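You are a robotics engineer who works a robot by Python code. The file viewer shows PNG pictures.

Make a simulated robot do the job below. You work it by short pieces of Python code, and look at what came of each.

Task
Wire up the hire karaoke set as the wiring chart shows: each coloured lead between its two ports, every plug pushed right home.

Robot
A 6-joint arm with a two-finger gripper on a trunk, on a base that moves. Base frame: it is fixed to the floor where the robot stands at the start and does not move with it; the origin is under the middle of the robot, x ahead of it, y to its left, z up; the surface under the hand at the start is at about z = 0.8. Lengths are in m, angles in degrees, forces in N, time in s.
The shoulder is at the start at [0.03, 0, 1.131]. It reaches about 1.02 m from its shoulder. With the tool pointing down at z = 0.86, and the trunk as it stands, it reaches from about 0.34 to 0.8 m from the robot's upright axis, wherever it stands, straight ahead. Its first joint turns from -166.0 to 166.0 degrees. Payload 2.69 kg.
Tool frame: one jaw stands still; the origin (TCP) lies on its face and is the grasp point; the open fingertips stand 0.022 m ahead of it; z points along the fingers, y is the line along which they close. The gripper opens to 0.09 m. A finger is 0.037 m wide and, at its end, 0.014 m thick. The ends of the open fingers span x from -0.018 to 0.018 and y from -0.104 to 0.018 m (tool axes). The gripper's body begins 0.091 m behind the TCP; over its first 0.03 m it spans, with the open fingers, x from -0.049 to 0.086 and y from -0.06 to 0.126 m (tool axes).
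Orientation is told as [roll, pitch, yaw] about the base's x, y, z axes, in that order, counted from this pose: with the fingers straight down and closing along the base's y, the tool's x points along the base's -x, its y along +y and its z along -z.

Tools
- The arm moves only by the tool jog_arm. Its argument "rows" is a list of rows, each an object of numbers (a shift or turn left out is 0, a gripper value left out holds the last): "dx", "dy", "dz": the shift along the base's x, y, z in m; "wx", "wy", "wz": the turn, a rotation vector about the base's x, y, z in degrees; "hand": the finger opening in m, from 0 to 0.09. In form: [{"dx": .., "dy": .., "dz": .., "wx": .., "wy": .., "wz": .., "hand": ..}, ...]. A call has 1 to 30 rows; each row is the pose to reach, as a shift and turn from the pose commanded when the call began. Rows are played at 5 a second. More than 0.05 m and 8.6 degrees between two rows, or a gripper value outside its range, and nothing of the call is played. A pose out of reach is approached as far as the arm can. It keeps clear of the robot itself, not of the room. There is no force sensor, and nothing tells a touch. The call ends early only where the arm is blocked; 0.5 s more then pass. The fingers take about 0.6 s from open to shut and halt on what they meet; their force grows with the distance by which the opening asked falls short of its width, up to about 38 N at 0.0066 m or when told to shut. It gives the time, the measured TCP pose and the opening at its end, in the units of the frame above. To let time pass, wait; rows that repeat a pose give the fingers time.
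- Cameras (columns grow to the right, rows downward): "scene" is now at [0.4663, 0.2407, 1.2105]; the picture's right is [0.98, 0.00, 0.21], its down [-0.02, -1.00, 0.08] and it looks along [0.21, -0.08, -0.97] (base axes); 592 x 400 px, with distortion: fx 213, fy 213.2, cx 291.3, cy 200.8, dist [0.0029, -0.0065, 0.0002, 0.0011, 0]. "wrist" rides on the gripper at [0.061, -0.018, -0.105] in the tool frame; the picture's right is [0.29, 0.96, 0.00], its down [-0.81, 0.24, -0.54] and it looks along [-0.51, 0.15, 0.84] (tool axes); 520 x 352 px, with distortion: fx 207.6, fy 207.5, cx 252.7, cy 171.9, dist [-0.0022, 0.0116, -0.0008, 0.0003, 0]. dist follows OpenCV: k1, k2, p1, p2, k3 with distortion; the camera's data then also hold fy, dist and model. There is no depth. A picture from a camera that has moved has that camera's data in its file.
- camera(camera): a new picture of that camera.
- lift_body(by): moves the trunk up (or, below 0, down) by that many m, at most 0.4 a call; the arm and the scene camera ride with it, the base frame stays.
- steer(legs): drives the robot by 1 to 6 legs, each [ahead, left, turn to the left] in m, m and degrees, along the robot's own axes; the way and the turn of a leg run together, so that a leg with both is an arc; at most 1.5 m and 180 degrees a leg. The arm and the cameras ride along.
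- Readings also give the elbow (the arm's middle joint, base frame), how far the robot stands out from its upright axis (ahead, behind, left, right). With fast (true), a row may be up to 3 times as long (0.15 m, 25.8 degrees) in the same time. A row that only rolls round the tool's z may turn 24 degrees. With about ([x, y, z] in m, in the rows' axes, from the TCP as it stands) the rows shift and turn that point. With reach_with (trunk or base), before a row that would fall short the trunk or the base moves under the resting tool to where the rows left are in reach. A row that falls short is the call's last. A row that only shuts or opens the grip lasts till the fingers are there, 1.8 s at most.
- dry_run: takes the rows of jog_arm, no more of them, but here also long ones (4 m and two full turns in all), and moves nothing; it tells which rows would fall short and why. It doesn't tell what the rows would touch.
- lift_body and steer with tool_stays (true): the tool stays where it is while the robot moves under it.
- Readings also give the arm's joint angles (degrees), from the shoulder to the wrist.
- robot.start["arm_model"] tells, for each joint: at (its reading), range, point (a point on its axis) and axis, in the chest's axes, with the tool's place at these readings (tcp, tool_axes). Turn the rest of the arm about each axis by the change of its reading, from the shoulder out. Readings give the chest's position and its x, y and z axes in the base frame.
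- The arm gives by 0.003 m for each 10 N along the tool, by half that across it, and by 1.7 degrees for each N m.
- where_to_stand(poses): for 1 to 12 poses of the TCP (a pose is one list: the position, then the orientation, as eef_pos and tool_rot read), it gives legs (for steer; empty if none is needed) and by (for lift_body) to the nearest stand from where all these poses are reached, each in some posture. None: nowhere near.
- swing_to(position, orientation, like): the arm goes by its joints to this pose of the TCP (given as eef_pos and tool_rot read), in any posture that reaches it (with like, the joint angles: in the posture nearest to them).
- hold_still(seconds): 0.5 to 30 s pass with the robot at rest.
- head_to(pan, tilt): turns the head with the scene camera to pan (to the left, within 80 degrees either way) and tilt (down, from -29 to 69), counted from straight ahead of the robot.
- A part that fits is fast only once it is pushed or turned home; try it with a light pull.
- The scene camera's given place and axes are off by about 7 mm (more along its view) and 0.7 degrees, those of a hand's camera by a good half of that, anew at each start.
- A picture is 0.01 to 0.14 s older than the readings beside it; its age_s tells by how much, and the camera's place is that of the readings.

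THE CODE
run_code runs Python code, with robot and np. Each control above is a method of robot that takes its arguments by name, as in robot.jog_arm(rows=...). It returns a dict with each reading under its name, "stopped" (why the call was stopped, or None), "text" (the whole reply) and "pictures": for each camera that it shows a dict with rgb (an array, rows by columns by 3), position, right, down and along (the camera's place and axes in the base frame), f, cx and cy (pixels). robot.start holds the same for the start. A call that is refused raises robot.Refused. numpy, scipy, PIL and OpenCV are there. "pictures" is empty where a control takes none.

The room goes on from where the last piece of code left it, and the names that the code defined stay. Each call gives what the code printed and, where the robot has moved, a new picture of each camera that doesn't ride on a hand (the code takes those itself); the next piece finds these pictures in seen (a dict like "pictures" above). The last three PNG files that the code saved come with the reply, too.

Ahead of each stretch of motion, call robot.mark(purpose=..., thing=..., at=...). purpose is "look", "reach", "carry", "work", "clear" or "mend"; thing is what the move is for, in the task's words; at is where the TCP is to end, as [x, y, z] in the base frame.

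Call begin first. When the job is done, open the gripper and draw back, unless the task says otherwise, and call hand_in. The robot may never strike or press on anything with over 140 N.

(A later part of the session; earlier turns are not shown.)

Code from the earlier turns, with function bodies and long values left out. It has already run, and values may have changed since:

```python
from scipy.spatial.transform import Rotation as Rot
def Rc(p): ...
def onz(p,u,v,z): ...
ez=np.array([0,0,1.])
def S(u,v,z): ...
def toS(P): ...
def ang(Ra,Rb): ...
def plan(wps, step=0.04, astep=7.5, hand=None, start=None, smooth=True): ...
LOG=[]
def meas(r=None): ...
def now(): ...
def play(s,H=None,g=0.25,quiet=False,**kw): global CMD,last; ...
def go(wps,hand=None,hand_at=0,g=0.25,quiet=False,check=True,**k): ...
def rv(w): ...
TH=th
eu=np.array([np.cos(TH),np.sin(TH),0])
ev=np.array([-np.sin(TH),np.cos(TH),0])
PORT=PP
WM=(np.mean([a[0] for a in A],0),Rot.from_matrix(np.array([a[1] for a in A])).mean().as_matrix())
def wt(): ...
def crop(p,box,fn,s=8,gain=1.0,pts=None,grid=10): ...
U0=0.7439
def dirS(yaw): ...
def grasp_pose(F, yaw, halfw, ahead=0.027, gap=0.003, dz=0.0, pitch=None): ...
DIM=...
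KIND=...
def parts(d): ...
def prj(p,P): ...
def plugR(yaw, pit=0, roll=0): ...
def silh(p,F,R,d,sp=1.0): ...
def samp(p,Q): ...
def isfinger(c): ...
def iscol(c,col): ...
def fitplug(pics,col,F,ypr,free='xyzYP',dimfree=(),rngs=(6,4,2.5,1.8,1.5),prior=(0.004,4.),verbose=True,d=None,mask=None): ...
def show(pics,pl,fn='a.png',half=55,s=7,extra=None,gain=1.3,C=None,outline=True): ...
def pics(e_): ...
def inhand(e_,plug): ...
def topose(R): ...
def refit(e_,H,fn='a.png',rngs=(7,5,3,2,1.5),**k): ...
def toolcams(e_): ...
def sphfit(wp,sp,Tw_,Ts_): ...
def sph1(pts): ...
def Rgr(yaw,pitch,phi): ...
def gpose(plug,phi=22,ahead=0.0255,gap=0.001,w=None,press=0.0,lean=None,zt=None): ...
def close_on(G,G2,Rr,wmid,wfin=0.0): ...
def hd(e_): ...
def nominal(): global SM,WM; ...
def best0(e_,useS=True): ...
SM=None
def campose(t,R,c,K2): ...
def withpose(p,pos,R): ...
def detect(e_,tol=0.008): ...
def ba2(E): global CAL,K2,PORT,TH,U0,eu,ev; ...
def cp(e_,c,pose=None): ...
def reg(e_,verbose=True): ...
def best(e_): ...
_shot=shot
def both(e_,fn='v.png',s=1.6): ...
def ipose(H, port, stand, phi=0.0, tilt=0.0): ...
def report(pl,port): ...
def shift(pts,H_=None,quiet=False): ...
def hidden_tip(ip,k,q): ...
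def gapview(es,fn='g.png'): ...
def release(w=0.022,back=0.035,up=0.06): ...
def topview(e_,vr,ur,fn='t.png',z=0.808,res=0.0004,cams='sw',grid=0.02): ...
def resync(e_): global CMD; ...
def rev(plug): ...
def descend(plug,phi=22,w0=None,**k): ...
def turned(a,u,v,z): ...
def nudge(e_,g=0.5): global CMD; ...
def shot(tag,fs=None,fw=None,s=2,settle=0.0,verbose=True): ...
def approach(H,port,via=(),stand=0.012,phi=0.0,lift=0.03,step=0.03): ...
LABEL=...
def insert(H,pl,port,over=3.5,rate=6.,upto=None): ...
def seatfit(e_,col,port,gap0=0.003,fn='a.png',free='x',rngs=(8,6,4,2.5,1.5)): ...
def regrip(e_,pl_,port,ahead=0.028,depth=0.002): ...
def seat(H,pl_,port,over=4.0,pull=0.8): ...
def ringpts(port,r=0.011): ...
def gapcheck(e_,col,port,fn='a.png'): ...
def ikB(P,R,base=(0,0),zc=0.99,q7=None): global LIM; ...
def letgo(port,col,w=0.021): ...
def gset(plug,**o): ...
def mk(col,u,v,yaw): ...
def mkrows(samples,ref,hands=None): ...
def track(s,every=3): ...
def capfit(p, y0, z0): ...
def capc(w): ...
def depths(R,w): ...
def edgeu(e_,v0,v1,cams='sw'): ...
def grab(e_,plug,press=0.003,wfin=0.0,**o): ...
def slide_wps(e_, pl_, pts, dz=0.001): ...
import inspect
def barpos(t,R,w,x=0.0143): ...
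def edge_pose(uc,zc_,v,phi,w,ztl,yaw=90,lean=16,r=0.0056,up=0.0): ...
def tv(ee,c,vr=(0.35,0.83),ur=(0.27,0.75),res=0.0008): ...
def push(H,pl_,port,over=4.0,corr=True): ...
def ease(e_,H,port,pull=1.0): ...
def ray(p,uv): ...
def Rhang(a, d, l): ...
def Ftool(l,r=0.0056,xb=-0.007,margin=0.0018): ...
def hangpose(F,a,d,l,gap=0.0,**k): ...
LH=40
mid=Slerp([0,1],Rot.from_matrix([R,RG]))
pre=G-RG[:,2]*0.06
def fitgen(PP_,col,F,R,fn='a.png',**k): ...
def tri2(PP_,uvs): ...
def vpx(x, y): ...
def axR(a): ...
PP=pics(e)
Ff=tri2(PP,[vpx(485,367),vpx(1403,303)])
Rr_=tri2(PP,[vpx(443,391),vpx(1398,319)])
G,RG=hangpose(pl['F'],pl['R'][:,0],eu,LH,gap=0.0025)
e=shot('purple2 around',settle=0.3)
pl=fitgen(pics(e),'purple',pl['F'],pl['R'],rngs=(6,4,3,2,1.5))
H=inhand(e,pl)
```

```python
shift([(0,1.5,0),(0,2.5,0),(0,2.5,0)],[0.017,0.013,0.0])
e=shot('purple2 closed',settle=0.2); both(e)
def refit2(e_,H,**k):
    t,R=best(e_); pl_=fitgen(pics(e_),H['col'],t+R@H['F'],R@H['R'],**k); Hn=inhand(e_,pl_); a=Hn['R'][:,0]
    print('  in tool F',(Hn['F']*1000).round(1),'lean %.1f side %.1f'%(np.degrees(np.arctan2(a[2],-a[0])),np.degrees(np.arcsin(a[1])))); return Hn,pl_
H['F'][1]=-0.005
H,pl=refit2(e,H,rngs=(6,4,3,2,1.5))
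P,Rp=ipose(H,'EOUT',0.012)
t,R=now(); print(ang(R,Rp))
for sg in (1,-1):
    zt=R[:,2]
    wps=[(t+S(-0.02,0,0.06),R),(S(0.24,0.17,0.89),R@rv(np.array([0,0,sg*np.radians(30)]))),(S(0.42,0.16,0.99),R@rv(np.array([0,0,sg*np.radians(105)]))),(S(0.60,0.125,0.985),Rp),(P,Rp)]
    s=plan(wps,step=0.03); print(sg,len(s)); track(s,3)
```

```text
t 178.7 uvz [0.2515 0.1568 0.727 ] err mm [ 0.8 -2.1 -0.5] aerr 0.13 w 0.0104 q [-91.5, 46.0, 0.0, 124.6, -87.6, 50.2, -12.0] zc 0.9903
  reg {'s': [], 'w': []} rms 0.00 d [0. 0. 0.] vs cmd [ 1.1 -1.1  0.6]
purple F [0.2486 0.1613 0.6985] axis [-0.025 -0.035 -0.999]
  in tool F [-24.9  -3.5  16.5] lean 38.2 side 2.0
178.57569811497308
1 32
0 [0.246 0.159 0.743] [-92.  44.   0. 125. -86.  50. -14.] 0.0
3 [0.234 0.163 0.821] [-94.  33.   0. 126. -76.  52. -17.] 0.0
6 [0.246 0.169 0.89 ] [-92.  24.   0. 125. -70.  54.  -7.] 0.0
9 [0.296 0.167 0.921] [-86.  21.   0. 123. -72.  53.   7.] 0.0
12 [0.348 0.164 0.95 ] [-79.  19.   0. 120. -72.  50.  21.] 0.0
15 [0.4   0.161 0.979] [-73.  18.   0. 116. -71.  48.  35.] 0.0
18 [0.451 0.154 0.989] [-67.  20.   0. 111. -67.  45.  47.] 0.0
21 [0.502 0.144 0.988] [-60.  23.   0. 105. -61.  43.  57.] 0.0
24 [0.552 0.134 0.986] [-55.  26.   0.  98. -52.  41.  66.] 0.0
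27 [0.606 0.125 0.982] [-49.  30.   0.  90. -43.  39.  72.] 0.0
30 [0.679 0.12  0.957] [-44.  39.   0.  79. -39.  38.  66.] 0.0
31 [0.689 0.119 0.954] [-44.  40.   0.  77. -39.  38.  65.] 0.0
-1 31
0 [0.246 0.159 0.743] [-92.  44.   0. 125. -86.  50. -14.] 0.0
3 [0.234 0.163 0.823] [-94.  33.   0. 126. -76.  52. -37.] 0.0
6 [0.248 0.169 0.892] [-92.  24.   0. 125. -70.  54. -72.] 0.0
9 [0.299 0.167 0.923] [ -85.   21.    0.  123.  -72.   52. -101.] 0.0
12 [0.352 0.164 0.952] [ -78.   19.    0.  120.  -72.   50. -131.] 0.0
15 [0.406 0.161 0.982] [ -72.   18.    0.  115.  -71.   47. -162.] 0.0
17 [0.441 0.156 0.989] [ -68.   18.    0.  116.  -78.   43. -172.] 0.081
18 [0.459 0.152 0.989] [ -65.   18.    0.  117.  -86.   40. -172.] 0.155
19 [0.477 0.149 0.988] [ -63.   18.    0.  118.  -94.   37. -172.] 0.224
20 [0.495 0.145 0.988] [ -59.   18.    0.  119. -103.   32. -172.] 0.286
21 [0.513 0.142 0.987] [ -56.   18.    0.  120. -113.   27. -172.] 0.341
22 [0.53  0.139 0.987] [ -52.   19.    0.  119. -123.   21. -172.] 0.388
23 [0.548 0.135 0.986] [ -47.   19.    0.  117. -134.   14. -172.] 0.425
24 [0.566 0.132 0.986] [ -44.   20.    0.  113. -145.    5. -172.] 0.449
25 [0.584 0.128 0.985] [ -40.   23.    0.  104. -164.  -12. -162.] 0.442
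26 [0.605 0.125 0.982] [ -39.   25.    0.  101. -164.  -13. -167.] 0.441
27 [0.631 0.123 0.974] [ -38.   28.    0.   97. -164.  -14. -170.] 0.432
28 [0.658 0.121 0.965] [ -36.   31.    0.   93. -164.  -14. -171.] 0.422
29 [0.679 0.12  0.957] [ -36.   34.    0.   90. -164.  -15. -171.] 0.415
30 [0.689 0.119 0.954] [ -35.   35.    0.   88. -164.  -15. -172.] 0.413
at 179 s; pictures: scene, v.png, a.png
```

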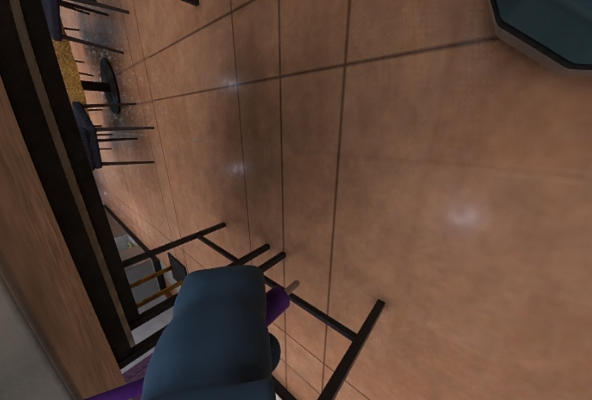

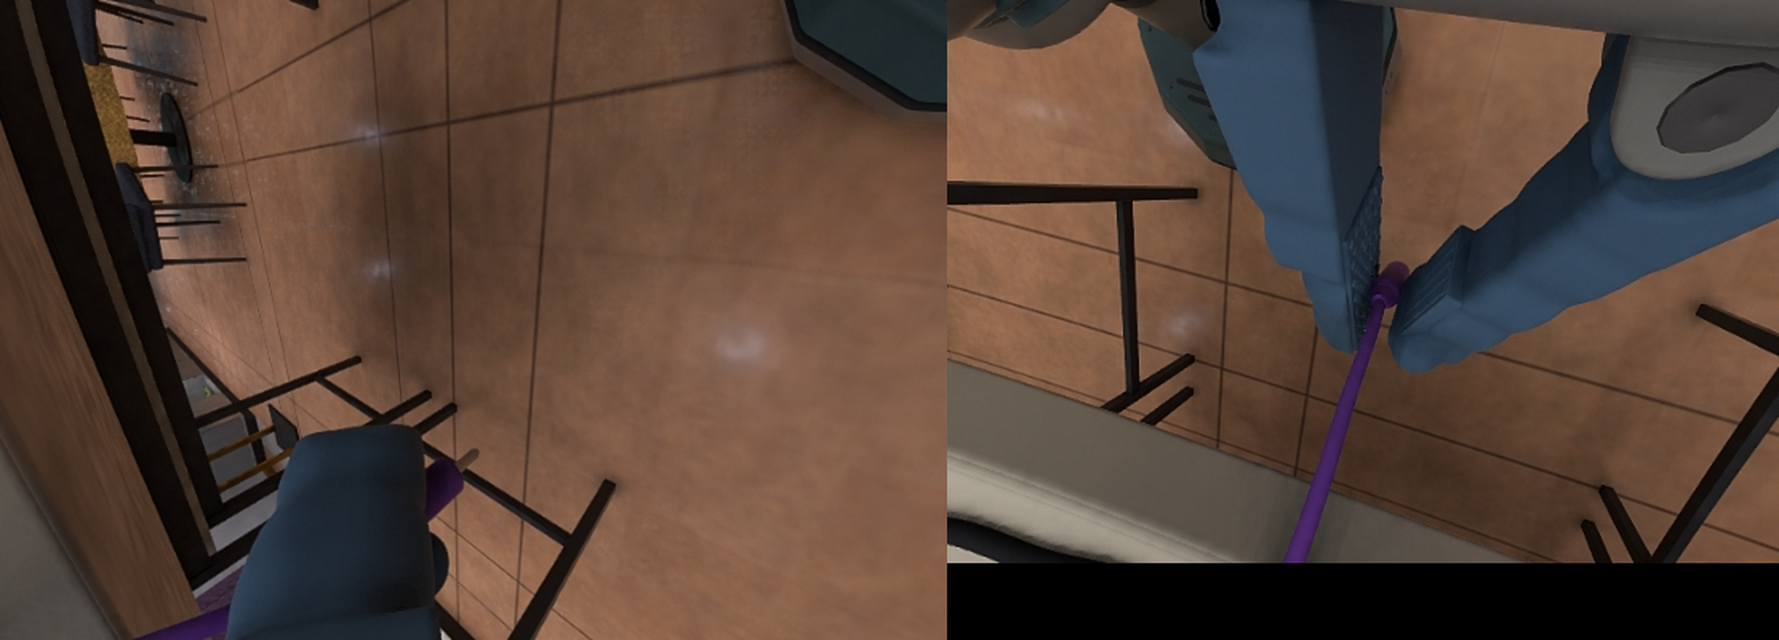

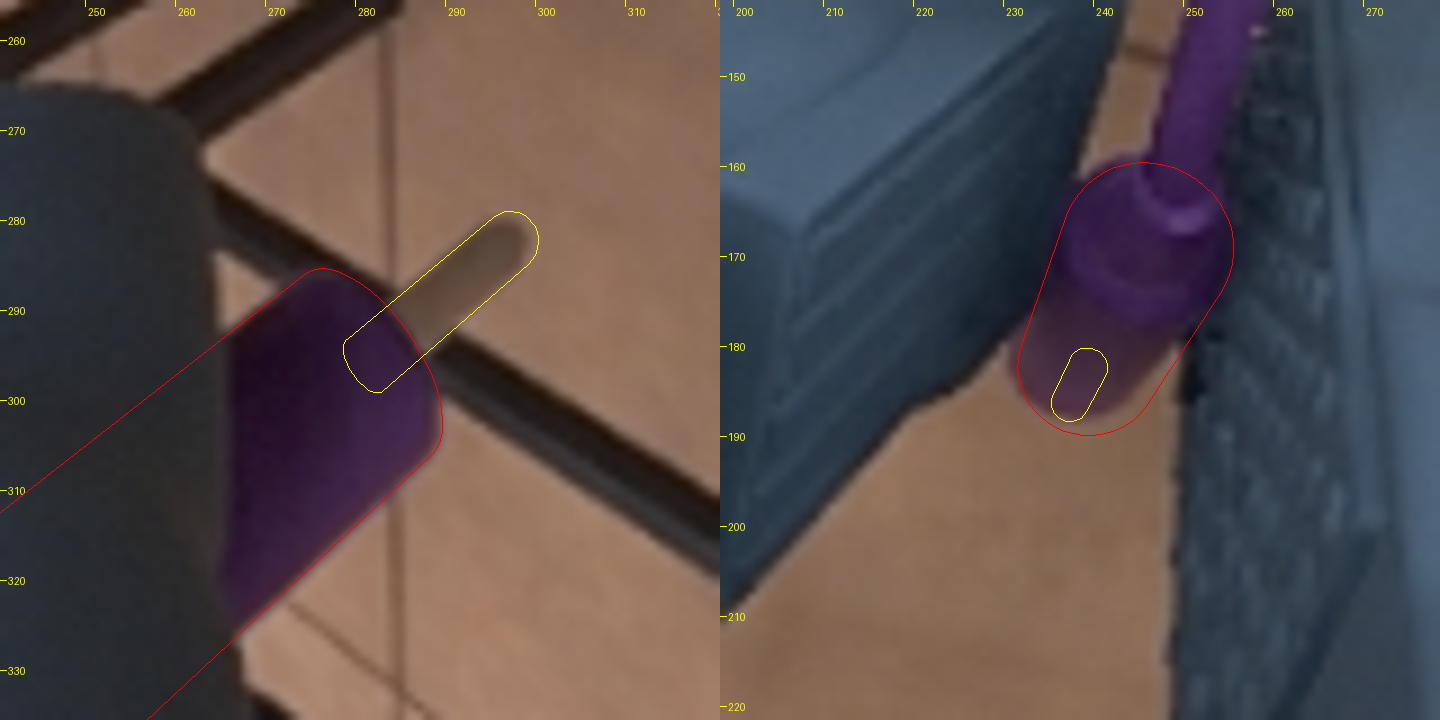

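```python
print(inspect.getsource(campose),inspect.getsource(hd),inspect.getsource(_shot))
def fedge(p):
    g=p['rgb'].astype(float); out=[]
    for y in (280,286):
        row=g[y-1:y+2,245:280].mean(0); gm=np.linalg.norm(row[2:]-row[:-2],axis=1); m=gm.argmax(); w=np.maximum(gm-0.5*gm[m],0)*(abs(np.arange(len(gm))-m)<=2); out.append(246+(w@np.arange(len(gm)))/w.sum())
    for x in (215,235):
        row=g[255:285,x-1:x+2].mean(1); gm=np.linalg.norm(row[2:]-row[:-2],axis=1); m=gm.argmax(); w=np.maximum(gm-0.5*gm[m],0)*(abs(np.arange(len(gm))-m)<=2); out.append(256+(w@np.arange(len(gm)))/w.sum())
    return np.round(out,1)
for i in range(20,len(LOG)):
    x=LOG[i]; Rw=Rc(x['w'])@WM[1].T; Rs=Rc(x['s'])@SM[1].T
    print(i,x['tag'][:22].ljust(22),fedge(x['s']),np.degrees(Rot.from_matrix(Rw.T@Rs).as_rotvec()).round(2),'g in tool',(-x['pose'][1][2]).round(2),hd(x))
```

```text
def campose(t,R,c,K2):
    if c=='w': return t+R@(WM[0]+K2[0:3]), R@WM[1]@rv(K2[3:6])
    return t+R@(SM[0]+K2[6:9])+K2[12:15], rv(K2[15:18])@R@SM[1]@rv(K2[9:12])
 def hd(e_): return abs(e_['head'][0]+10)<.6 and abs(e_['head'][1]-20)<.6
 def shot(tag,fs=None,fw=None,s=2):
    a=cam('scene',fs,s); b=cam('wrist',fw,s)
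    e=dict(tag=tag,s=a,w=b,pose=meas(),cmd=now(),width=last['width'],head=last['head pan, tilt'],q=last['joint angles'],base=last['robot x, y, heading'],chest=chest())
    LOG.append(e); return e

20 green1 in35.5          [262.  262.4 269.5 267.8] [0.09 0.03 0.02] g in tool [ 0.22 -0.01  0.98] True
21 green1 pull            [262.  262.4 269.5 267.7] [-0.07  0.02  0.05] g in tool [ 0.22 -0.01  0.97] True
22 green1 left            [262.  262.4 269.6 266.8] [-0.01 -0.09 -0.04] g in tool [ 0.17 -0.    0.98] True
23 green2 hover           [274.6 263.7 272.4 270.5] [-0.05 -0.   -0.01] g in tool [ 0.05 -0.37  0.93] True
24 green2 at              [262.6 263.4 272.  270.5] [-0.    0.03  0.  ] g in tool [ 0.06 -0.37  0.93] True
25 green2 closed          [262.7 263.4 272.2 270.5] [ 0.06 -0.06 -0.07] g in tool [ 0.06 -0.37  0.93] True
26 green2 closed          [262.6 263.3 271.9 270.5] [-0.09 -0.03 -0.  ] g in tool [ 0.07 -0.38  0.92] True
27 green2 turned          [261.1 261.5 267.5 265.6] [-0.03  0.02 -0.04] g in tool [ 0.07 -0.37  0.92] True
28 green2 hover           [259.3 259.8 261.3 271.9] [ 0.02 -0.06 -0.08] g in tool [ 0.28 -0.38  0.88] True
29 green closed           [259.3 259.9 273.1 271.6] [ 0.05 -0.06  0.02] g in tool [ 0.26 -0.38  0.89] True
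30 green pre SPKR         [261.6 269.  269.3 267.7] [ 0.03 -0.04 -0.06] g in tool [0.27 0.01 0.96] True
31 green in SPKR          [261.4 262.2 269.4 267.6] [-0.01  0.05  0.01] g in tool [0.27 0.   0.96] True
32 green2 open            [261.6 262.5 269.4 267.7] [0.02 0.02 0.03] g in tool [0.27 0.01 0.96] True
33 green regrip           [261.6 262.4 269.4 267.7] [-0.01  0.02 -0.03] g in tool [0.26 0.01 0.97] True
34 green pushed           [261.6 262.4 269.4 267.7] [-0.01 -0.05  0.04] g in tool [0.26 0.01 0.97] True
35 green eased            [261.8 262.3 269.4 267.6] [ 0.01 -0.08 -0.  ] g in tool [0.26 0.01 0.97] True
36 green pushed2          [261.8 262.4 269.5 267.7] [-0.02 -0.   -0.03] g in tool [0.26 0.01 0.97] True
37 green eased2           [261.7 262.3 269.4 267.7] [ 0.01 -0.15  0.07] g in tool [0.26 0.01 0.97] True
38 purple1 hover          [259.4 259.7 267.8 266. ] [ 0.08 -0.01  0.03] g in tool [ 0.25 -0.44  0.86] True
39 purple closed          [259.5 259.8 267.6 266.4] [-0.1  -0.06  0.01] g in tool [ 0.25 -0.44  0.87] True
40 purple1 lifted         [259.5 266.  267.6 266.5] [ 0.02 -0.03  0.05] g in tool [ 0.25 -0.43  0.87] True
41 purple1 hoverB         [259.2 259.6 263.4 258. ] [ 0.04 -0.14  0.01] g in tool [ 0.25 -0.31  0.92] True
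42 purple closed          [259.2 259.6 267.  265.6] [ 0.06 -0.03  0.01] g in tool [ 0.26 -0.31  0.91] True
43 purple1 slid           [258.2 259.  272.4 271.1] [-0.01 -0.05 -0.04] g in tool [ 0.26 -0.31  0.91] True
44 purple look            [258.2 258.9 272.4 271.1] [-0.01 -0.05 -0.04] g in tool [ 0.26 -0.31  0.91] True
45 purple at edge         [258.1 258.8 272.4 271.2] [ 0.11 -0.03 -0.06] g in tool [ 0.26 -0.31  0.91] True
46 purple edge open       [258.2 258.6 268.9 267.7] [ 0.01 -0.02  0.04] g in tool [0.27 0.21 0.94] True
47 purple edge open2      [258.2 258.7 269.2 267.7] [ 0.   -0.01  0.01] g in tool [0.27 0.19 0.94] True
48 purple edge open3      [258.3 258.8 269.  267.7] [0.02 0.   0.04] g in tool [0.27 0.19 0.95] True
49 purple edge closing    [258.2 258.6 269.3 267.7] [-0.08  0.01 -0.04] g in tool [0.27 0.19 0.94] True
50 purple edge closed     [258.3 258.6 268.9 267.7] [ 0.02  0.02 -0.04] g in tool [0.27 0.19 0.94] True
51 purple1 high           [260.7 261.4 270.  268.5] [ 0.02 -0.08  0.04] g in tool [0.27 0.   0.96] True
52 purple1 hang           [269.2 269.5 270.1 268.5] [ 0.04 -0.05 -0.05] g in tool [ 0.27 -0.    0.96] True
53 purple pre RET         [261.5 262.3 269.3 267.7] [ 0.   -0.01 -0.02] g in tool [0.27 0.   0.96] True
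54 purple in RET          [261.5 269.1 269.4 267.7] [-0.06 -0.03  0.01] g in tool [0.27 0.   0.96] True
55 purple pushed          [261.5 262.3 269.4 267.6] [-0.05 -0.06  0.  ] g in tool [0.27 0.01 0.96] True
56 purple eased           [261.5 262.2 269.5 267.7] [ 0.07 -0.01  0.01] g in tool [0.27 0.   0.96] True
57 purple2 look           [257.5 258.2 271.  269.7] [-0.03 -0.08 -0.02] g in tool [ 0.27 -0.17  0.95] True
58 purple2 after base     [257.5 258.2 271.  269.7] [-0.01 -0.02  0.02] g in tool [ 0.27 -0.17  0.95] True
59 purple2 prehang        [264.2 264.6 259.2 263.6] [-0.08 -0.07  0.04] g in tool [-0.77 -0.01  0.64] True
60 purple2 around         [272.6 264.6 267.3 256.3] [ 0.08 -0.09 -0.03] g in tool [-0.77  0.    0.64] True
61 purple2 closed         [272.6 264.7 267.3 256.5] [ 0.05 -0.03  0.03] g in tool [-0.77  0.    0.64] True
at 179 s; pictures: none, as the robot has not moved
```

```python
print(K2.round(4))
for i in (20,24,27,29,30,39,42,45,46,51,53,57,59,61):
    x=LOG[i]; t_,R_=best(x); uv=prj(cp(x,'s'),np.array([t_+R_@np.array([-0.0185,0.010,0.018]),t_+R_@np.array([-0.008,0.012,0.021])])); f=fedge(x['s'])
    print(i,x['tag'][:20].ljust(20),uv[0].round(1),uv[1].round(1),f,(f[1]-uv[0,0]).round(1),(f[2]-uv[1,1]).round(1),(f[3]-uv[1,1]).round(1))
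```

```text
[ 0.0006 -0.0003  0.0002 -0.0068 -0.0077 -0.0049 -0.0002 -0.0037  0.0031 -0.0039 -0.0012  0.0009 -0.0013  0.0014  0.003  -0.0001 -0.0005 -0.0024  0.0002
  0.0024  0.0044 -0.0045 -0.0014  0.002 ]
20 green1 in35.5        [263.7 276.9] [240.6 271.8] [262.  262.4 269.5 267.8] -1.3 -2.3 -4.0
24 green2 at            [264.7 280.1] [241.4 275. ] [262.6 263.4 272.  270.5] -1.3 -3.0 -4.5
27 green2 turned        [264.  273.2] [240.8 268.1] [261.1 261.5 267.5 265.6] -2.5 -0.6 -2.5
29 green closed         [259.9 281.2] [236.5 276. ] [259.3 259.9 273.1 271.6] -0.0 -2.9 -4.4
30 green pre SPKR       [263.4 276.8] [240.3 271.7] [261.6 269.  269.3 267.7] 5.6 -2.4 -4.0
39 purple closed        [261.8 273.5] [238.6 268.4] [259.5 259.8 267.6 266.4] -2.0 -0.8 -2.0
42 purple closed        [261.5 272.7] [238.2 267.6] [259.2 259.6 267.  265.6] -1.9 -0.6 -2.0
45 purple at edge       [258.3 279.8] [234.9 274.7] [258.1 258.8 272.4 271.2] 0.5 -2.3 -3.5
46 purple edge open     [257.9 276.3] [234.5 271.1] [258.2 258.6 268.9 267.7] 0.7 -2.2 -3.4
51 purple1 high         [262.  277.7] [238.8 272.6] [260.7 261.4 270.  268.5] -0.6 -2.6 -4.1
53 purple pre RET       [263.3 276.8] [240.2 271.7] [261.5 262.3 269.3 267.7] -1.0 -2.4 -4.0
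57 purple2 look         [257.5 277.9] [234.1 272.7] [257.5 258.2 271.  269.7] 0.7 -1.7 -3.0
59 purple2 prehang      [266.2 272.3] [242.8 267.2] [264.2 264.6 259.2 263.6] -1.6 -8.0 -3.6
61 purple2 closed       [266.3 272.3] [242.8 267.2] [272.6 264.7 267.3 256.5] -1.6 0.1 -10.7
at 179 s; pictures: none, as the robot has not moved
```

```python
def fedge2(p):
    g=p['rgb'].astype(float); xs=[]; ys=[]
    def sub(row):
        gm=np.linalg.norm(row[2:]-row[:-2],axis=1); n=len(gm); ins=row[:3].mean(0)
        dif=np.linalg.norm(row-ins,axis=1); thr=max(10,0.3*dif.max()); j=np.argmax(dif>thr)
        if dif.max()<22 or j<2 or j>n-3: return None
        lo=max(j-3,0); m=lo+gm[lo:j+2].argmax(); w=np.maximum(gm-0.5*gm[m],0)*(abs(np.arange(n)-m)<=2); return 1+(w@np.arange(n))/w.sum()
    for y in range(281,292):
        r=sub(g[y,252:272]); 
        if r is not None: xs.append(252+r-0.09*(y-285))
    for x in range(208,240):
        r=sub(g[279:258:-1,x]); 
        if r is not None: ys.append(279-r+0.075*(x-225))
    f=lambda a: np.median(a) if len(a)>4 and np.median(abs(a-np.median(a)))<0.3 else np.nan
    return f(np.array(xs)),f(np.array(ys))
FE={}
for i,x in enumerate(LOG):
    if hd(x): FE[i]=fedge2(x['s'])
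print({i:np.round(v,1).tolist() for i,v in FE.items()})
src=inspect.getsource(ba2).replace('def ba2(E):','def ba3(E):').replace("        return np.concatenate(r)","""        rx=[];ry=[]
        for x_,(t_,R_),fe in FEL:
            uv=projraw(x_['s'],*campose(t_,R_,'s',k2),np.array([t_+R_@np.array([-0.0185,0.012,0.015]),t_+R_@np.array([0.0,0.010,0.021])]))
            if np.isfinite(fe[0]): rx.append(fe[0]+0.09*(uv[0,1]-285)-uv[0,0])
            if np.isfinite(fe[1]): ry.append(fe[1]-0.075*(uv[1,0]-225)-uv[1,1])
        rx=np.array(rx)-np.mean(rx); ry=np.array(ry)-np.mean(ry); r+=[rx/0.25,ry/0.25]
        if rep: print('finger',rx.round(1),ry.round(1))
        return np.concatenate(r)""")
exec(src)
FEL=[(LOG[i],best0(LOG[i]),v) for i,v in FE.items()]
BK=(dict(PORT),K2.copy(),TH,eu.copy(),ev.copy(),U0)
import time as _t; t0=_t.time()
nominal(); ba3(LOG); print(_t.time()-t0)
print({k:((PORT[k]-BK[0][k])*1000).round(1).tolist() for k in PORT})
```

```text
{7: [261.4, 268.0], 8: [262.5, 267.8], 9: [262.8, nan], 10: [262.6, 267.6], 11: [263.4, 270.0], 12: [263.4, nan], 13: [262.6, 268.6], 14: [259.1, 268.7], 16: [262.4, 268.5], 17: [262.4, 268.5], 18: [262.5, 268.5], 19: [262.4, 268.5], 20: [262.4, 268.5], 21: [262.4, 268.5], 22: [262.4, nan], 23: [263.4, 271.3], 24: [263.3, 271.1], 25: [263.3, 271.1], 26: [263.2, 271.2], 27: [261.4, nan], 28: [259.8, 272.6], 29: [260.0, 272.4], 30: [262.0, 268.4], 31: [262.0, 268.4], 32: [nan, 268.4], 33: [262.3, 268.5], 34: [262.2, 268.5], 35: [262.2, 268.5], 36: [262.2, 268.5], 37: [262.2, 268.4], 38: [259.7, 266.9], 39: [259.8, 267.2], 40: [nan, 267.2], 41: [259.6, 266.5], 42: [259.6, 266.4], 43: [258.8, 271.7], 44: [258.8, 271.7], 45: [258.7, 271.9], 46: [258.5, 268.4], 47: [258.6, 268.5], 48: [258.6, 268.5], 49: [258.6, 268.6], 50: [258.5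, 268.5], 51: [261.3, 269.2], 52: [261.5, 269.2], 53: [262.1, 268.4], 54: [262.1, 268.4], 55: [262.0, 268.4], 56: [262.0, 268.5], 57: [258.0, 270.5], 58: [258.0, 270.5], 59: [264.5, nan], 60: [264.6, nan], 61: [264.8, nan]}
Traceback (most recent call last):
  File "code107", line 32, in <module>
    nominal(); ba3(LOG); print(_t.time()-t0)
               ~~~^^^^^
KeyError: 'go'
at 179 s; pictures: none, as the robot has not moved
```

```python
import types,dis,builtins
def gl(code):
    s_=set(i.argval for i in dis.get_instructions(code) if i.opname in('LOAD_GLOBAL','LOAD_NAME'))
    for c_ in code.co_consts:
        if isinstance(c_,types.CodeType): s_|=gl(c_)
    return s_
use={}
for n_,f_ in list(globals().items()):
    if isinstance(f_,types.FunctionType) and f_.__globals__ is globals():
        for g_ in gl(f_.__code__):
            if not hasattr(builtins,g_): use.setdefault(g_,[]).append(n_)
for k_ in ['names','n','f','s','t','R','H','p','e','ts','b','w','N','ray','mid','pre','G','sel','ims','I','tv','PP','P','src','x','uv','i','c','du','push','ease','tri2','vpx','axR','wps','pl','base','l','Z']:
    if k_ in use: print(k_,use[k_])
```

```text
names ['ba', 'ba2', 'ba3']
R ['turned']
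ray ['onz', 'onplane', 'tri', 'sphfit', 'sph1', 'capfit', 'tri2']
at 179 s; pictures: none, as the robot has not moved
```

```python
import cv2
print([k_ for k_ in e['s'].keys()])
names=list(PORT)
def ray(p,u,v):
    Km=np.array([[p['f'],0,p['cx']],[0,p.get('fy',p['f']),p['cy']],[0,0,1.]]); q=cv2.undistortPoints(np.array([[[u,v]]],float),Km,np.array(p['dist'],float))[0,0]
    d=Rc(p)@np.array([q[0],q[1],1.]); return np.array(p['position']),d/np.linalg.norm(d)
def tri2(PP_,uvs):
    A=np.zeros((3,3)); b=np.zeros(3)
    for p,uv in zip(PP_,uvs):
        o,d=ray(p,*uv); M=np.eye(3)-np.outer(d,d); A+=M; b+=M@o
    return np.linalg.solve(A,b)
print(prj(cp(e,'s'),onz(cp(e,'s'),50,60,0.3)))
t0=_t.time(); ba3(LOG); print(_t.time()-t0)
print({k:((PORT[k]-BK[0][k])*1000).round(1).tolist() for k in PORT})
```

```text
['position', 'right', 'down', 'along', 'f', 'cx', 'cy', 'fy', 'dist', 'model', 'age_s', 'rgb']
[[50. 60.]]
   chart on         w 2 0.05 [-1.3 -0.1  0.3 -0.2  0.9  0.4]
   chart closed     w 3 0.03 [ 0.3 -1.2  0.3 -0.7  0.1 -0.1]
   chart lift       w 4 0.06 [ 0.1 -0.6  0.3 -1.2 -1.   0.1]
   chart over       w 4 0.07 [ 0.   0.   1.2  1.1 -0.2  0.1]
   chart down       w 4 0.11 [-0.3  0.2  0.   0.1 -0.1  0.5]
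   chart left       w 6 0.09 [ 0.1 -0.3 -1.1 -1.8  0.3 -0. ]
   ports R          s 7 0.10 w 13 0.08 [-0.5  0.2  0.2  0.6  0.2 -1.1]
   green1 hover     s 7 0.05 w 1 0.14 [ 1.3 -0.2 -0.2  0.5 -0.2 -0. ]
   green1 at        s 5 0.18 w 2 0.15 [-0.1 -0.5 -1.7 -0.3  0.4  0. ]
   green1 lifted    s 7 0.06 w 1 0.03 [-0.3 -0.8 -0.4  0.8  0.2  0.4]
   green1 at2       s 1 0.06 w 2 0.07 [-1.  -0.5 -0.3 -0.4  0.1 -0.2]
   green1 closed    s 1 0.12 w 2 0.14 [-1.7 -0.1  0.1 -1.1 -0.1 -0.5]
   green1 lifted    s 12 0.05 w 3 0.13 [ 0.1 -0.3  2.   1.3 -0.2  0.6]
   green1 high      s 7 0.05 [-0.3 -0.   1.5 -0.1  0.6  1.1]
   green1 pre       s 1 0.05 w 5 0.06 [-0.3 -0.8  1.2 -0.2 -0.1 -0.9]
   green1 mouth     w 5 0.08 [-0.8 -0.3 -0.8  0.4  0.2 -1.6]
   green1 in28      w 3 0.02 [-1.1  0.1 -0.1  0.1  0.   0.3]
   green1 in34      w 3 0.02 [-0.4 -0.1 -0.4 -0.2 -0.   0.2]
   green1 in35.5    w 3 0.05 [ 0.3  0.9 -0.4 -0.7 -0.1 -0.3]
   green1 pull      w 3 0.03 [-0.1  0.8 -0.5 -0.3 -0.  -0.4]
   green1 left      s 6 0.08 w 12 0.13 [ 0.8  0.1  0.8 -0.7 -1.8 -0.5]
   green2 hover     s 4 0.09 w 6 0.11 [ 1.1  0.5 -0.2  1.1  0.   0. ]
   green2 at        s 2 0.03 w 5 0.09 [ 0.1  0.3 -0.2 -1.8 -0.2  0.8]
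   green2 closed    s 2 0.04 w 5 0.12 [ 0.8 -0.   0.4  0.7  0.   0.9]
   green2 closed    s 2 0.04 w 5 0.11 [1.  0.1 0.6 1.4 0.1 0.5]
   green2 turned    w 1 0.01 [ 0.1 -0.5  1.1 -0.  -0.2 -0.1]
   green2 hover     s 7 0.07 w 4 0.22 [ 0.3  0.5 -1.1  0.1  0.3  0.5]
   green closed     s 1 0.15 w 4 0.10 [-0.5  0.8 -0.1  2.1  0.2  0. ]
   green pre SPKR   s 3 0.08 w 5 0.14 [ 1.2  0.8 -0.5 -1.1 -0.2  0.1]
   green in SPKR    s 2 0.06 w 4 0.02 [-0.4  0.6 -0.3 -0.2  0.  -0.1]
   green2 open      s 2 0.04 w 4 0.07 [ 0.4  0.1 -0.5 -0.3 -0.1  0.5]
   green regrip     s 2 0.02 w 4 0.03 [-0.2  0.6  0.3 -0.2 -0.1  0.8]
   green pushed     s 2 0.07 w 3 0.05 [-1.  -0.  -0.5 -0.3  0.  -0.8]
   green eased      s 2 0.05 w 3 0.05 [ 0.2 -0.1  0.3 -0.6 -0.1 -1.4]
   green pushed2    s 2 0.04 w 3 0.01 [-0.5 -0.1 -0.  -0.3 -0.   0.3]
   green eased2     s 2 0.02 w 3 0.02 [-0.2 -0.4  0.3 -0.3 -0.  -0.6]
   purple1 hover    w 2 0.02 [ 0.2  0.2 -0.1  0.1  0.   0.2]
   purple closed    w 1 0.02 [-0.1 -0.2  0.8 -0.3 -0.4 -0.1]
   purple1 lifted   w 1 0.02 [ 0.6  0.7 -0.6  0.2  0.3  0.6]
   purple1 high     s 16 0.03 w 2 0.12 [ 0.6 -0.9  0.1  0.3 -0.7 -0.1]
   purple1 hang     s 17 0.08 w 8 0.12 [ 1.  -0.7  0.1  0.5 -0.1 -0.2]
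   purple pre RET   s 3 0.07 w 5 0.08 [ 0.9  0.3  0.1  0.5  0.1 -0.1]
   purple in RET    s 2 0.12 w 4 0.07 [ 0.2 -0.6 -0.3  0.   0.1 -1.4]
   purple pushed    s 2 0.05 w 3 0.05 [-0.   0.3 -0.5  0.1  0.   0.6]
   purple eased     s 2 0.08 w 3 0.05 [-0.3 -0.2  0.  -0.6 -0.1  0.7]
   purple2 prehang  s 8 0.07 [-0.2  0.4 -0.8 -0.8  0.6 -0. ]
finger [ 0.3  0.1  0.4  0.2  0.4  0.4  0.3  0.4 -0.1 -0.1 -0.  -0.2 -0.2 -0.2 -0.2 -0.  -0.1 -0.1 -0.1 -0.2 -0.   0.1 -0.3 -0.3 -0.1 -0.2 -0.1 -0.2 -0.1 -0.2 -0.1
 -0.1 -0.1  0.1  0.2  0.1  0.2  0.2  0.3  0.2  0.1 -0.2  0.1 -0.2 -0.2 -0.3 -0.2  0.2  0.2 -0.  -0.   0.2] [-0.4 -0.2 -0.2  0.  -0.1 -0.2 -0.  -0.1  0.  -0.   0.   0.   0.3  0.1  0.2  0.2  0.2  0.1 -0.1 -0.  -0.   0.1  0.1  0.1  0.1  0.  -0.3 -0.1 -0.  -0.1 -0.3
  0.1  0.1  0.2 -0.1 -0.1 -0.1 -0.1 -0.1  0.1  0.  -0.   0.   0.   0.   0.1  0.1]
wrist [ 0.5 -0.8  0.3] [-0.38 -0.41 -0.31] sd [0.2 0.3 0.4]
scene [-0.2 -3.4  3. ] [-0.32 -0.05  0.17] sd [0.2 0.3 0.4]
world [-1.2  0.5  2.5] [ 0.02 -0.06  0.  ] sd [0.  0.  0.1]
oldscene [0.2 2.3 4.2] [-0.3  -0.09  0.19] sd [0.5 0.5 0.6]
TH 6.62109147157192 U0 0.7441801688561301 [0.7443 0.1069 0.8479] [0.7442 0.5965 0.8363]
106.67233753204346
{'SPKR': [0.1, -0.4, -0.2], 'RET': [0.1, -0.3, -0.2], 'SEND': [0.0, -0.5, -0.1], 'MIC2': [0.1, -0.5, -0.1], 'MIC1': [-0.0, -0.5, -0.1], 'MUSR': [-0.0, -0.5, -0.2], 'MUSL': [-0.1, -0.5, -0.2], 'SPKL': [-0.1, -0.5, -0.2], 'RIN': [0.1, -0.4, -0.2], 'LIN': [-0.1, -0.6, -0.1], 'EOUT': [0.1, -0.4, -0.3], 'EIN': [-0.0, -0.4, -0.2], 'OUTR': [-0.1, -0.5, -0.2], 'OUTL': [-0.1, -0.5, -0.2], 'PVID': [-0.1, -0.5, -0.2], 'PPAD': [-0.1, -0.5, -0.3], 'MICB': [-0.0, -0.4, -0.2], 'MICA': [-0.1, -0.5, -0.2], 'SVID': [-0.1, -0.4, -0.3], 'LINK': [-0.2, -0.4, -0.2]}
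at 179 s; pictures: none, as the robot has not moved
```

```python
reg(e); H,pl=refit2(e,H,rngs=(4,3,2,1.5),fn=None)
t,R=now(); P,Rp=ipose(H,'EOUT',0.012)
via=[(t+S(-0.02,0,0.06),R),(S(0.24,0.16,0.89),R@rv(np.array([0,0,np.radians(30)]))),(S(0.42,0.13,0.99),R@rv(np.array([0,0,np.radians(105)]))),(S(0.60,0.115,0.985),None)]
e,H,pl=approach(H,'EOUT',via=via,lift=0,step=0.03)
```

```text
reg {'s': [], 'w': []} rms 0.00 d [0. 0. 0.] vs cmd [ 1.1 -1.2  0.5]
purple F [0.2487 0.1609 0.6971] axis [-0.039 -0.061 -0.997]
  in tool F [-25.8  -3.2  17.4] lean 37.4 side 3.5
t 186.8 uvz [0.6873 0.1201 0.9534] err mm [-0.5  0.9 -0.8] aerr 0.08 w 0.0104 q [-44.0, 39.5, 0.0, 77.1, -38.3, 39.5, 65.6] zc 0.9914
  reg {'s': ['SEND', 'EOUT', 'EIN'], 'w': ['SEND', 'MIC2', 'MIC1', 'MUSR', 'MUSL', 'OUTR', 'OUTL']} rms 0.08 d [-0.1 -0.3  0.2] vs cmd [-0.2 -0.1  0.1]
purple F [0.7187 0.1126 0.9549] ypr [-1.7 -2.8  0. ] tip [0.7322 0.1122 0.9542] {} n [(52, 25), (56, 0)] med 0.23
  in tool F [-25.3  -4.8  18.5] lean 40.1 side 1.7
  tip-port [-12.   -2.   -1.9]  face-port [-25.6  -1.6  -1.2] ypr [-1.7 -2.8  0. ]
at 187 s; pictures: scene, v.png, a.png
```

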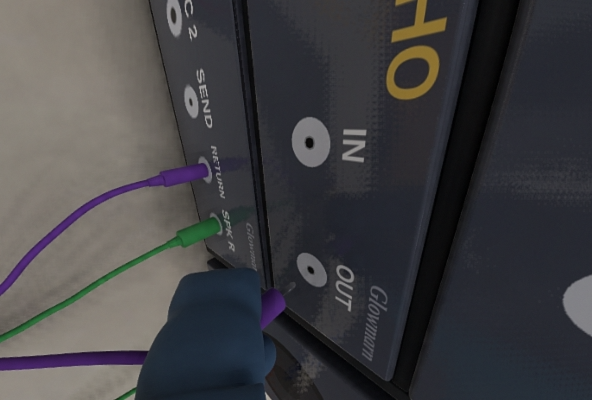

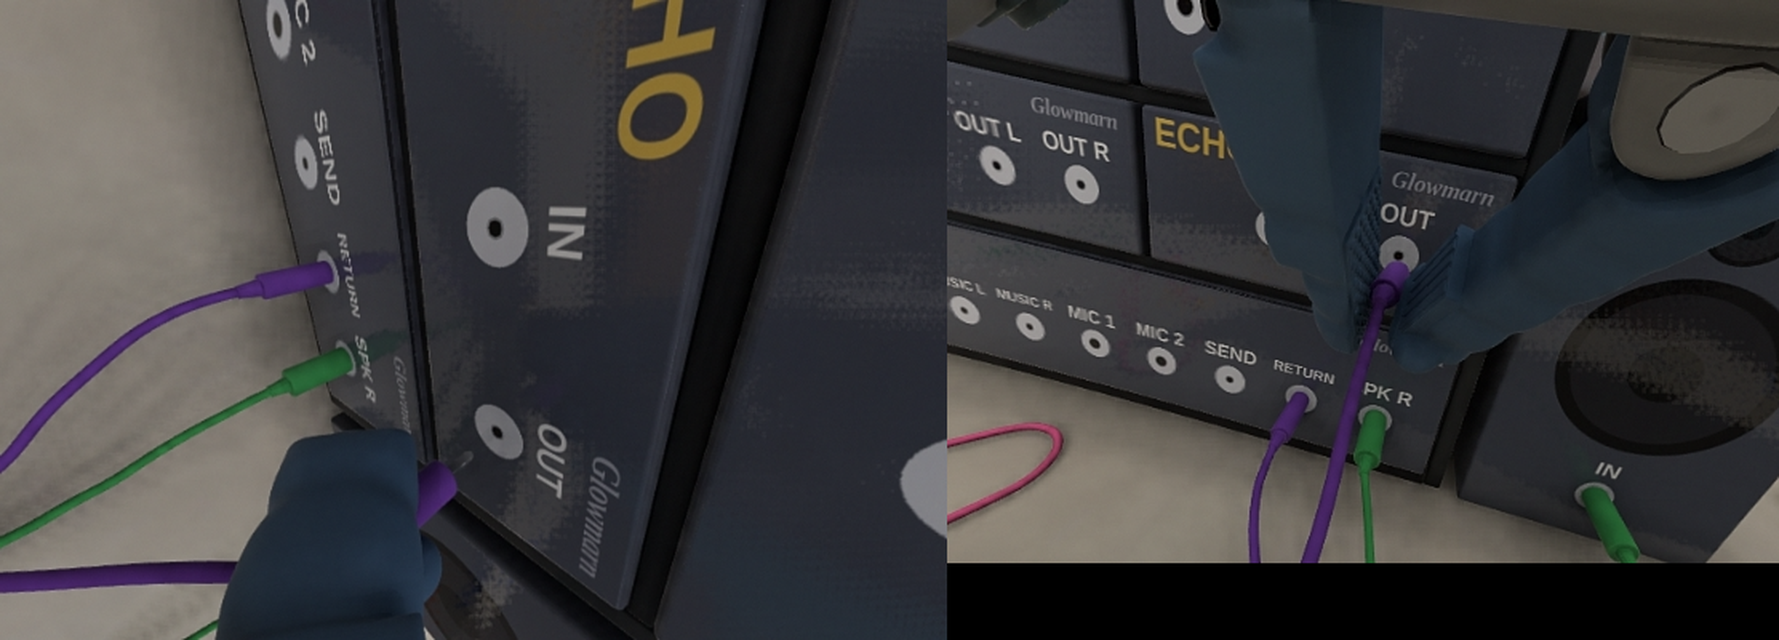

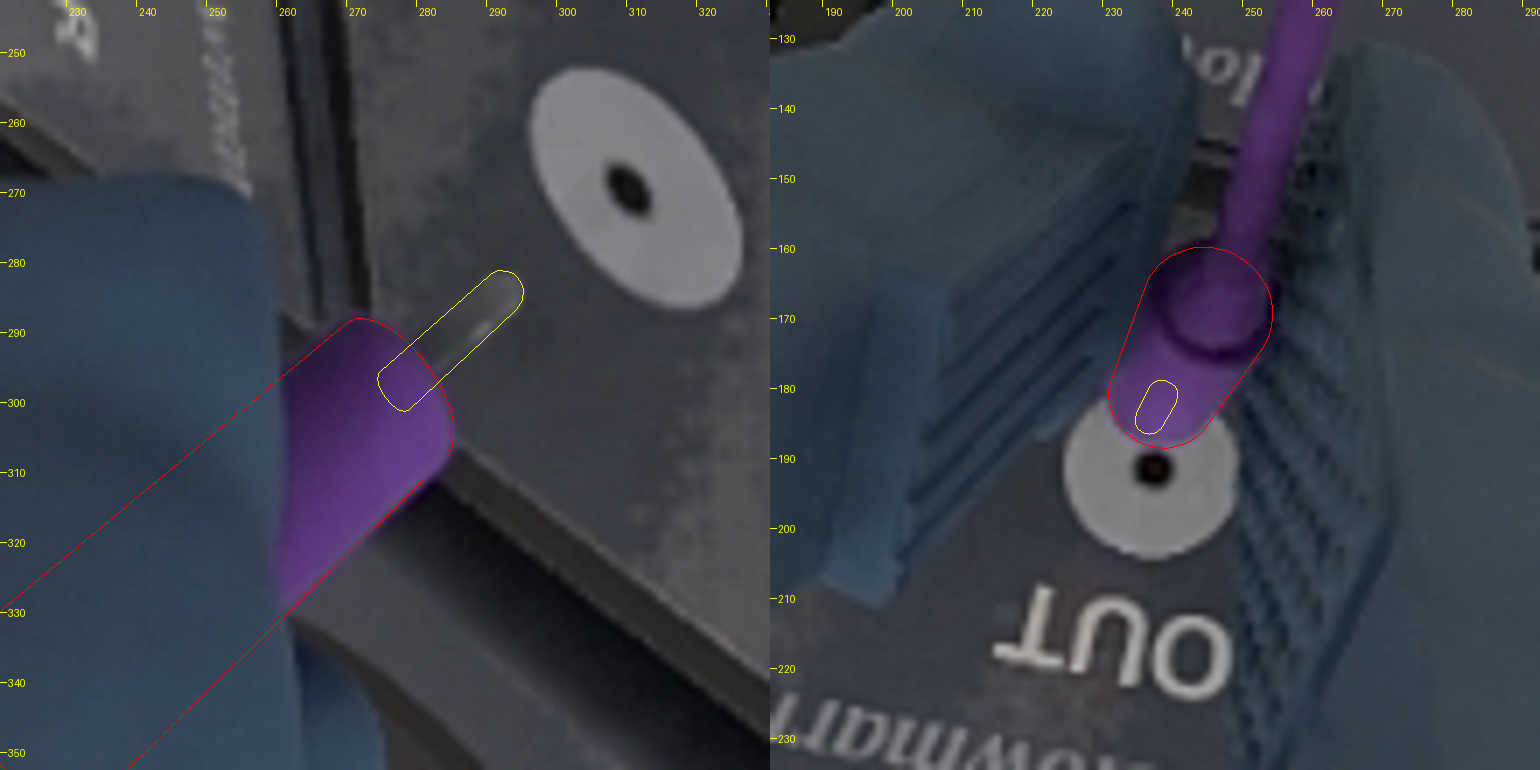

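```python
def feed(e_,H,pl_,port,upto=5.0,phi=0.0,rot=1.0,rate=6.,look=True):
    tb,Rb=best(e_); t,R=now(); d=(toS(pl_['tip'])-toS(PORT[port]))*1000; tot=-d[0]+upto
    Rt=ipose(H,port,0,phi)[1]; w=Rot.from_matrix(Rt@Rb.T).as_rotvec()*rot
    if 'h' not in pl_['d']: w=w-eu*(w@eu)
    robot.mark(purpose='work',thing=H['col']+' plug into '+LABEL[port],at=ipose(H,port,-pl_['d']['T'],phi)[0].tolist())
    xs=[]; x=0; Tm=pl_['d']['T']*1000
    while x<tot-1e-6:
        dep=x+d[0]; stp=3 if x==0 else (3.5 if dep<3 else (3 if dep>Tm-7 else rate)); x=min(tot,x+stp); xs.append(x)
    tipv=pl_['tip']-tb; s=[]
    for x in xs:
        f=min(1,x/max(3.,-d[0]-5.5)); Q=rv(w*f); s.append((t+tipv-Q@tipv+S(x,-d[1]*f,-d[2]*f)*0.001,Q@R))
    play(s,g=0)
    e2=shot(H['col']+' in '+port); Hn,p2=refit(e2,H,rngs=(3,2,1.5),mask=hidden_tip,prior=(0.003,1.)); report(p2,port); return e2,Hn,p2
e,H,pl=feed(e,H,pl,'EOUT',upto=4.5)
```

```text
t 188.2 uvz [0.7034 0.1217 0.9547] err mm [-0.8  1.7  0.7] aerr 0.37 w 0.0104 q [-43.5, 40.5, 0.0, 76.3, -41.1, 37.2, 65.9] zc 0.9913
  reg {'s': ['SEND', 'EIN'], 'w': ['SEND', 'MIC2', 'MIC1', 'MUSR', 'OUTR', 'OUTL']} rms 0.10 d [0.1 0.1 0.1] vs cmd [-1.6  0.8  1. ]
purple F [0.7337 0.1149 0.9568] ypr [-0.2 -0.1  0. ] tip [0.7473 0.1149 0.9568] {} n [(51, 0), (57, 0)] med 0.22
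  in tool F [-25.2  -4.9  18.5] lean 39.9 side 1.4
  tip-port [3.1 0.7 0.7]  face-port [-10.5   0.7   0.7] ypr [-0.2 -0.1  0. ]
at 188 s; pictures: scene, a.png
```

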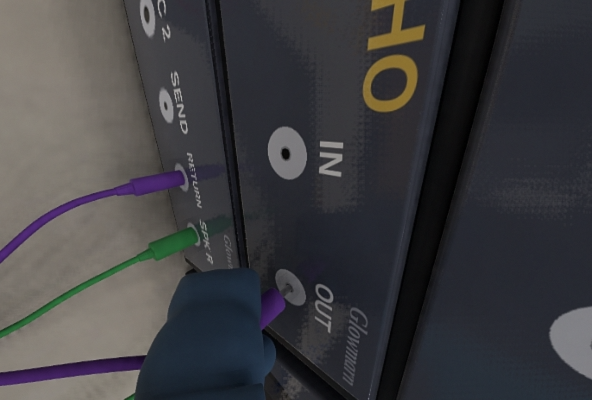

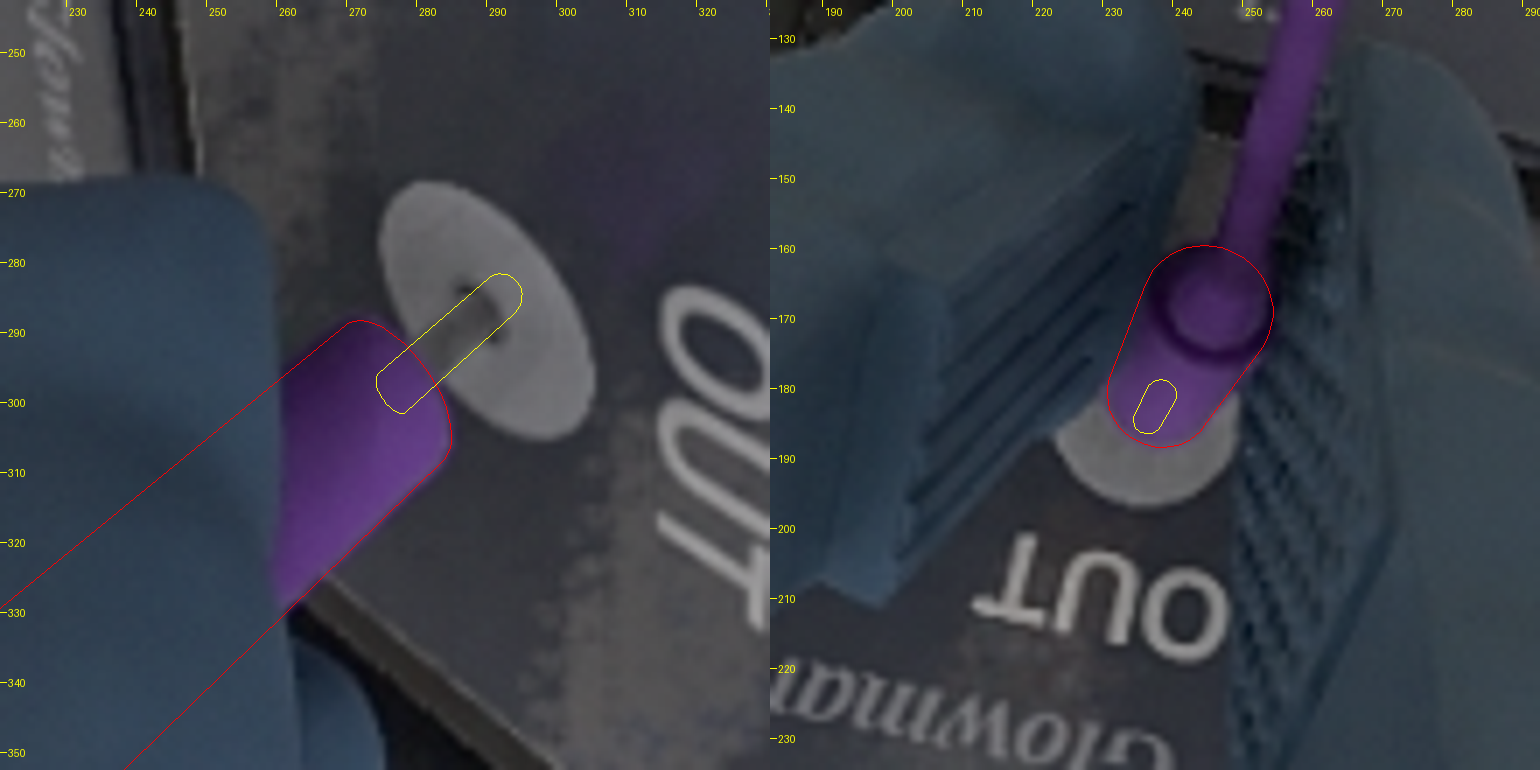

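```python
e,H,pl=push(H,pl,'EOUT',over=3.5)
```

```text
t 189.4 uvz [0.7126 0.1206 0.955 ] err mm [-5.7  1.1  1.5] aerr 0.46 w 0.0104 q [-42.9, 42.1, 0.0, 73.4, -39.6, 38.0, 63.7] zc 0.9911
  reg {'s': ['SEND', 'EIN'], 'w': ['SEND', 'MIC2', 'MIC1', 'MUSR', 'OUTR']} rms 0.11 d [0.  0.2 0.2] vs cmd [-5.3  1.2  1.4]
purple F [0.744  0.1149 0.9566] ypr [-1.1 -1.4  0. ] tip [0.7576 0.1146 0.9562] {} n [(61, 0), (51, 0)] med 0.22
  in tool F [-25.1  -5.   18.7] lean 41.1 side 0.6
  tip-port [13.4  0.4  0.1]  face-port [-0.2  0.7  0.4] ypr [-1.1 -1.4  0. ]
at 189 s; pictures: scene, a.png
```

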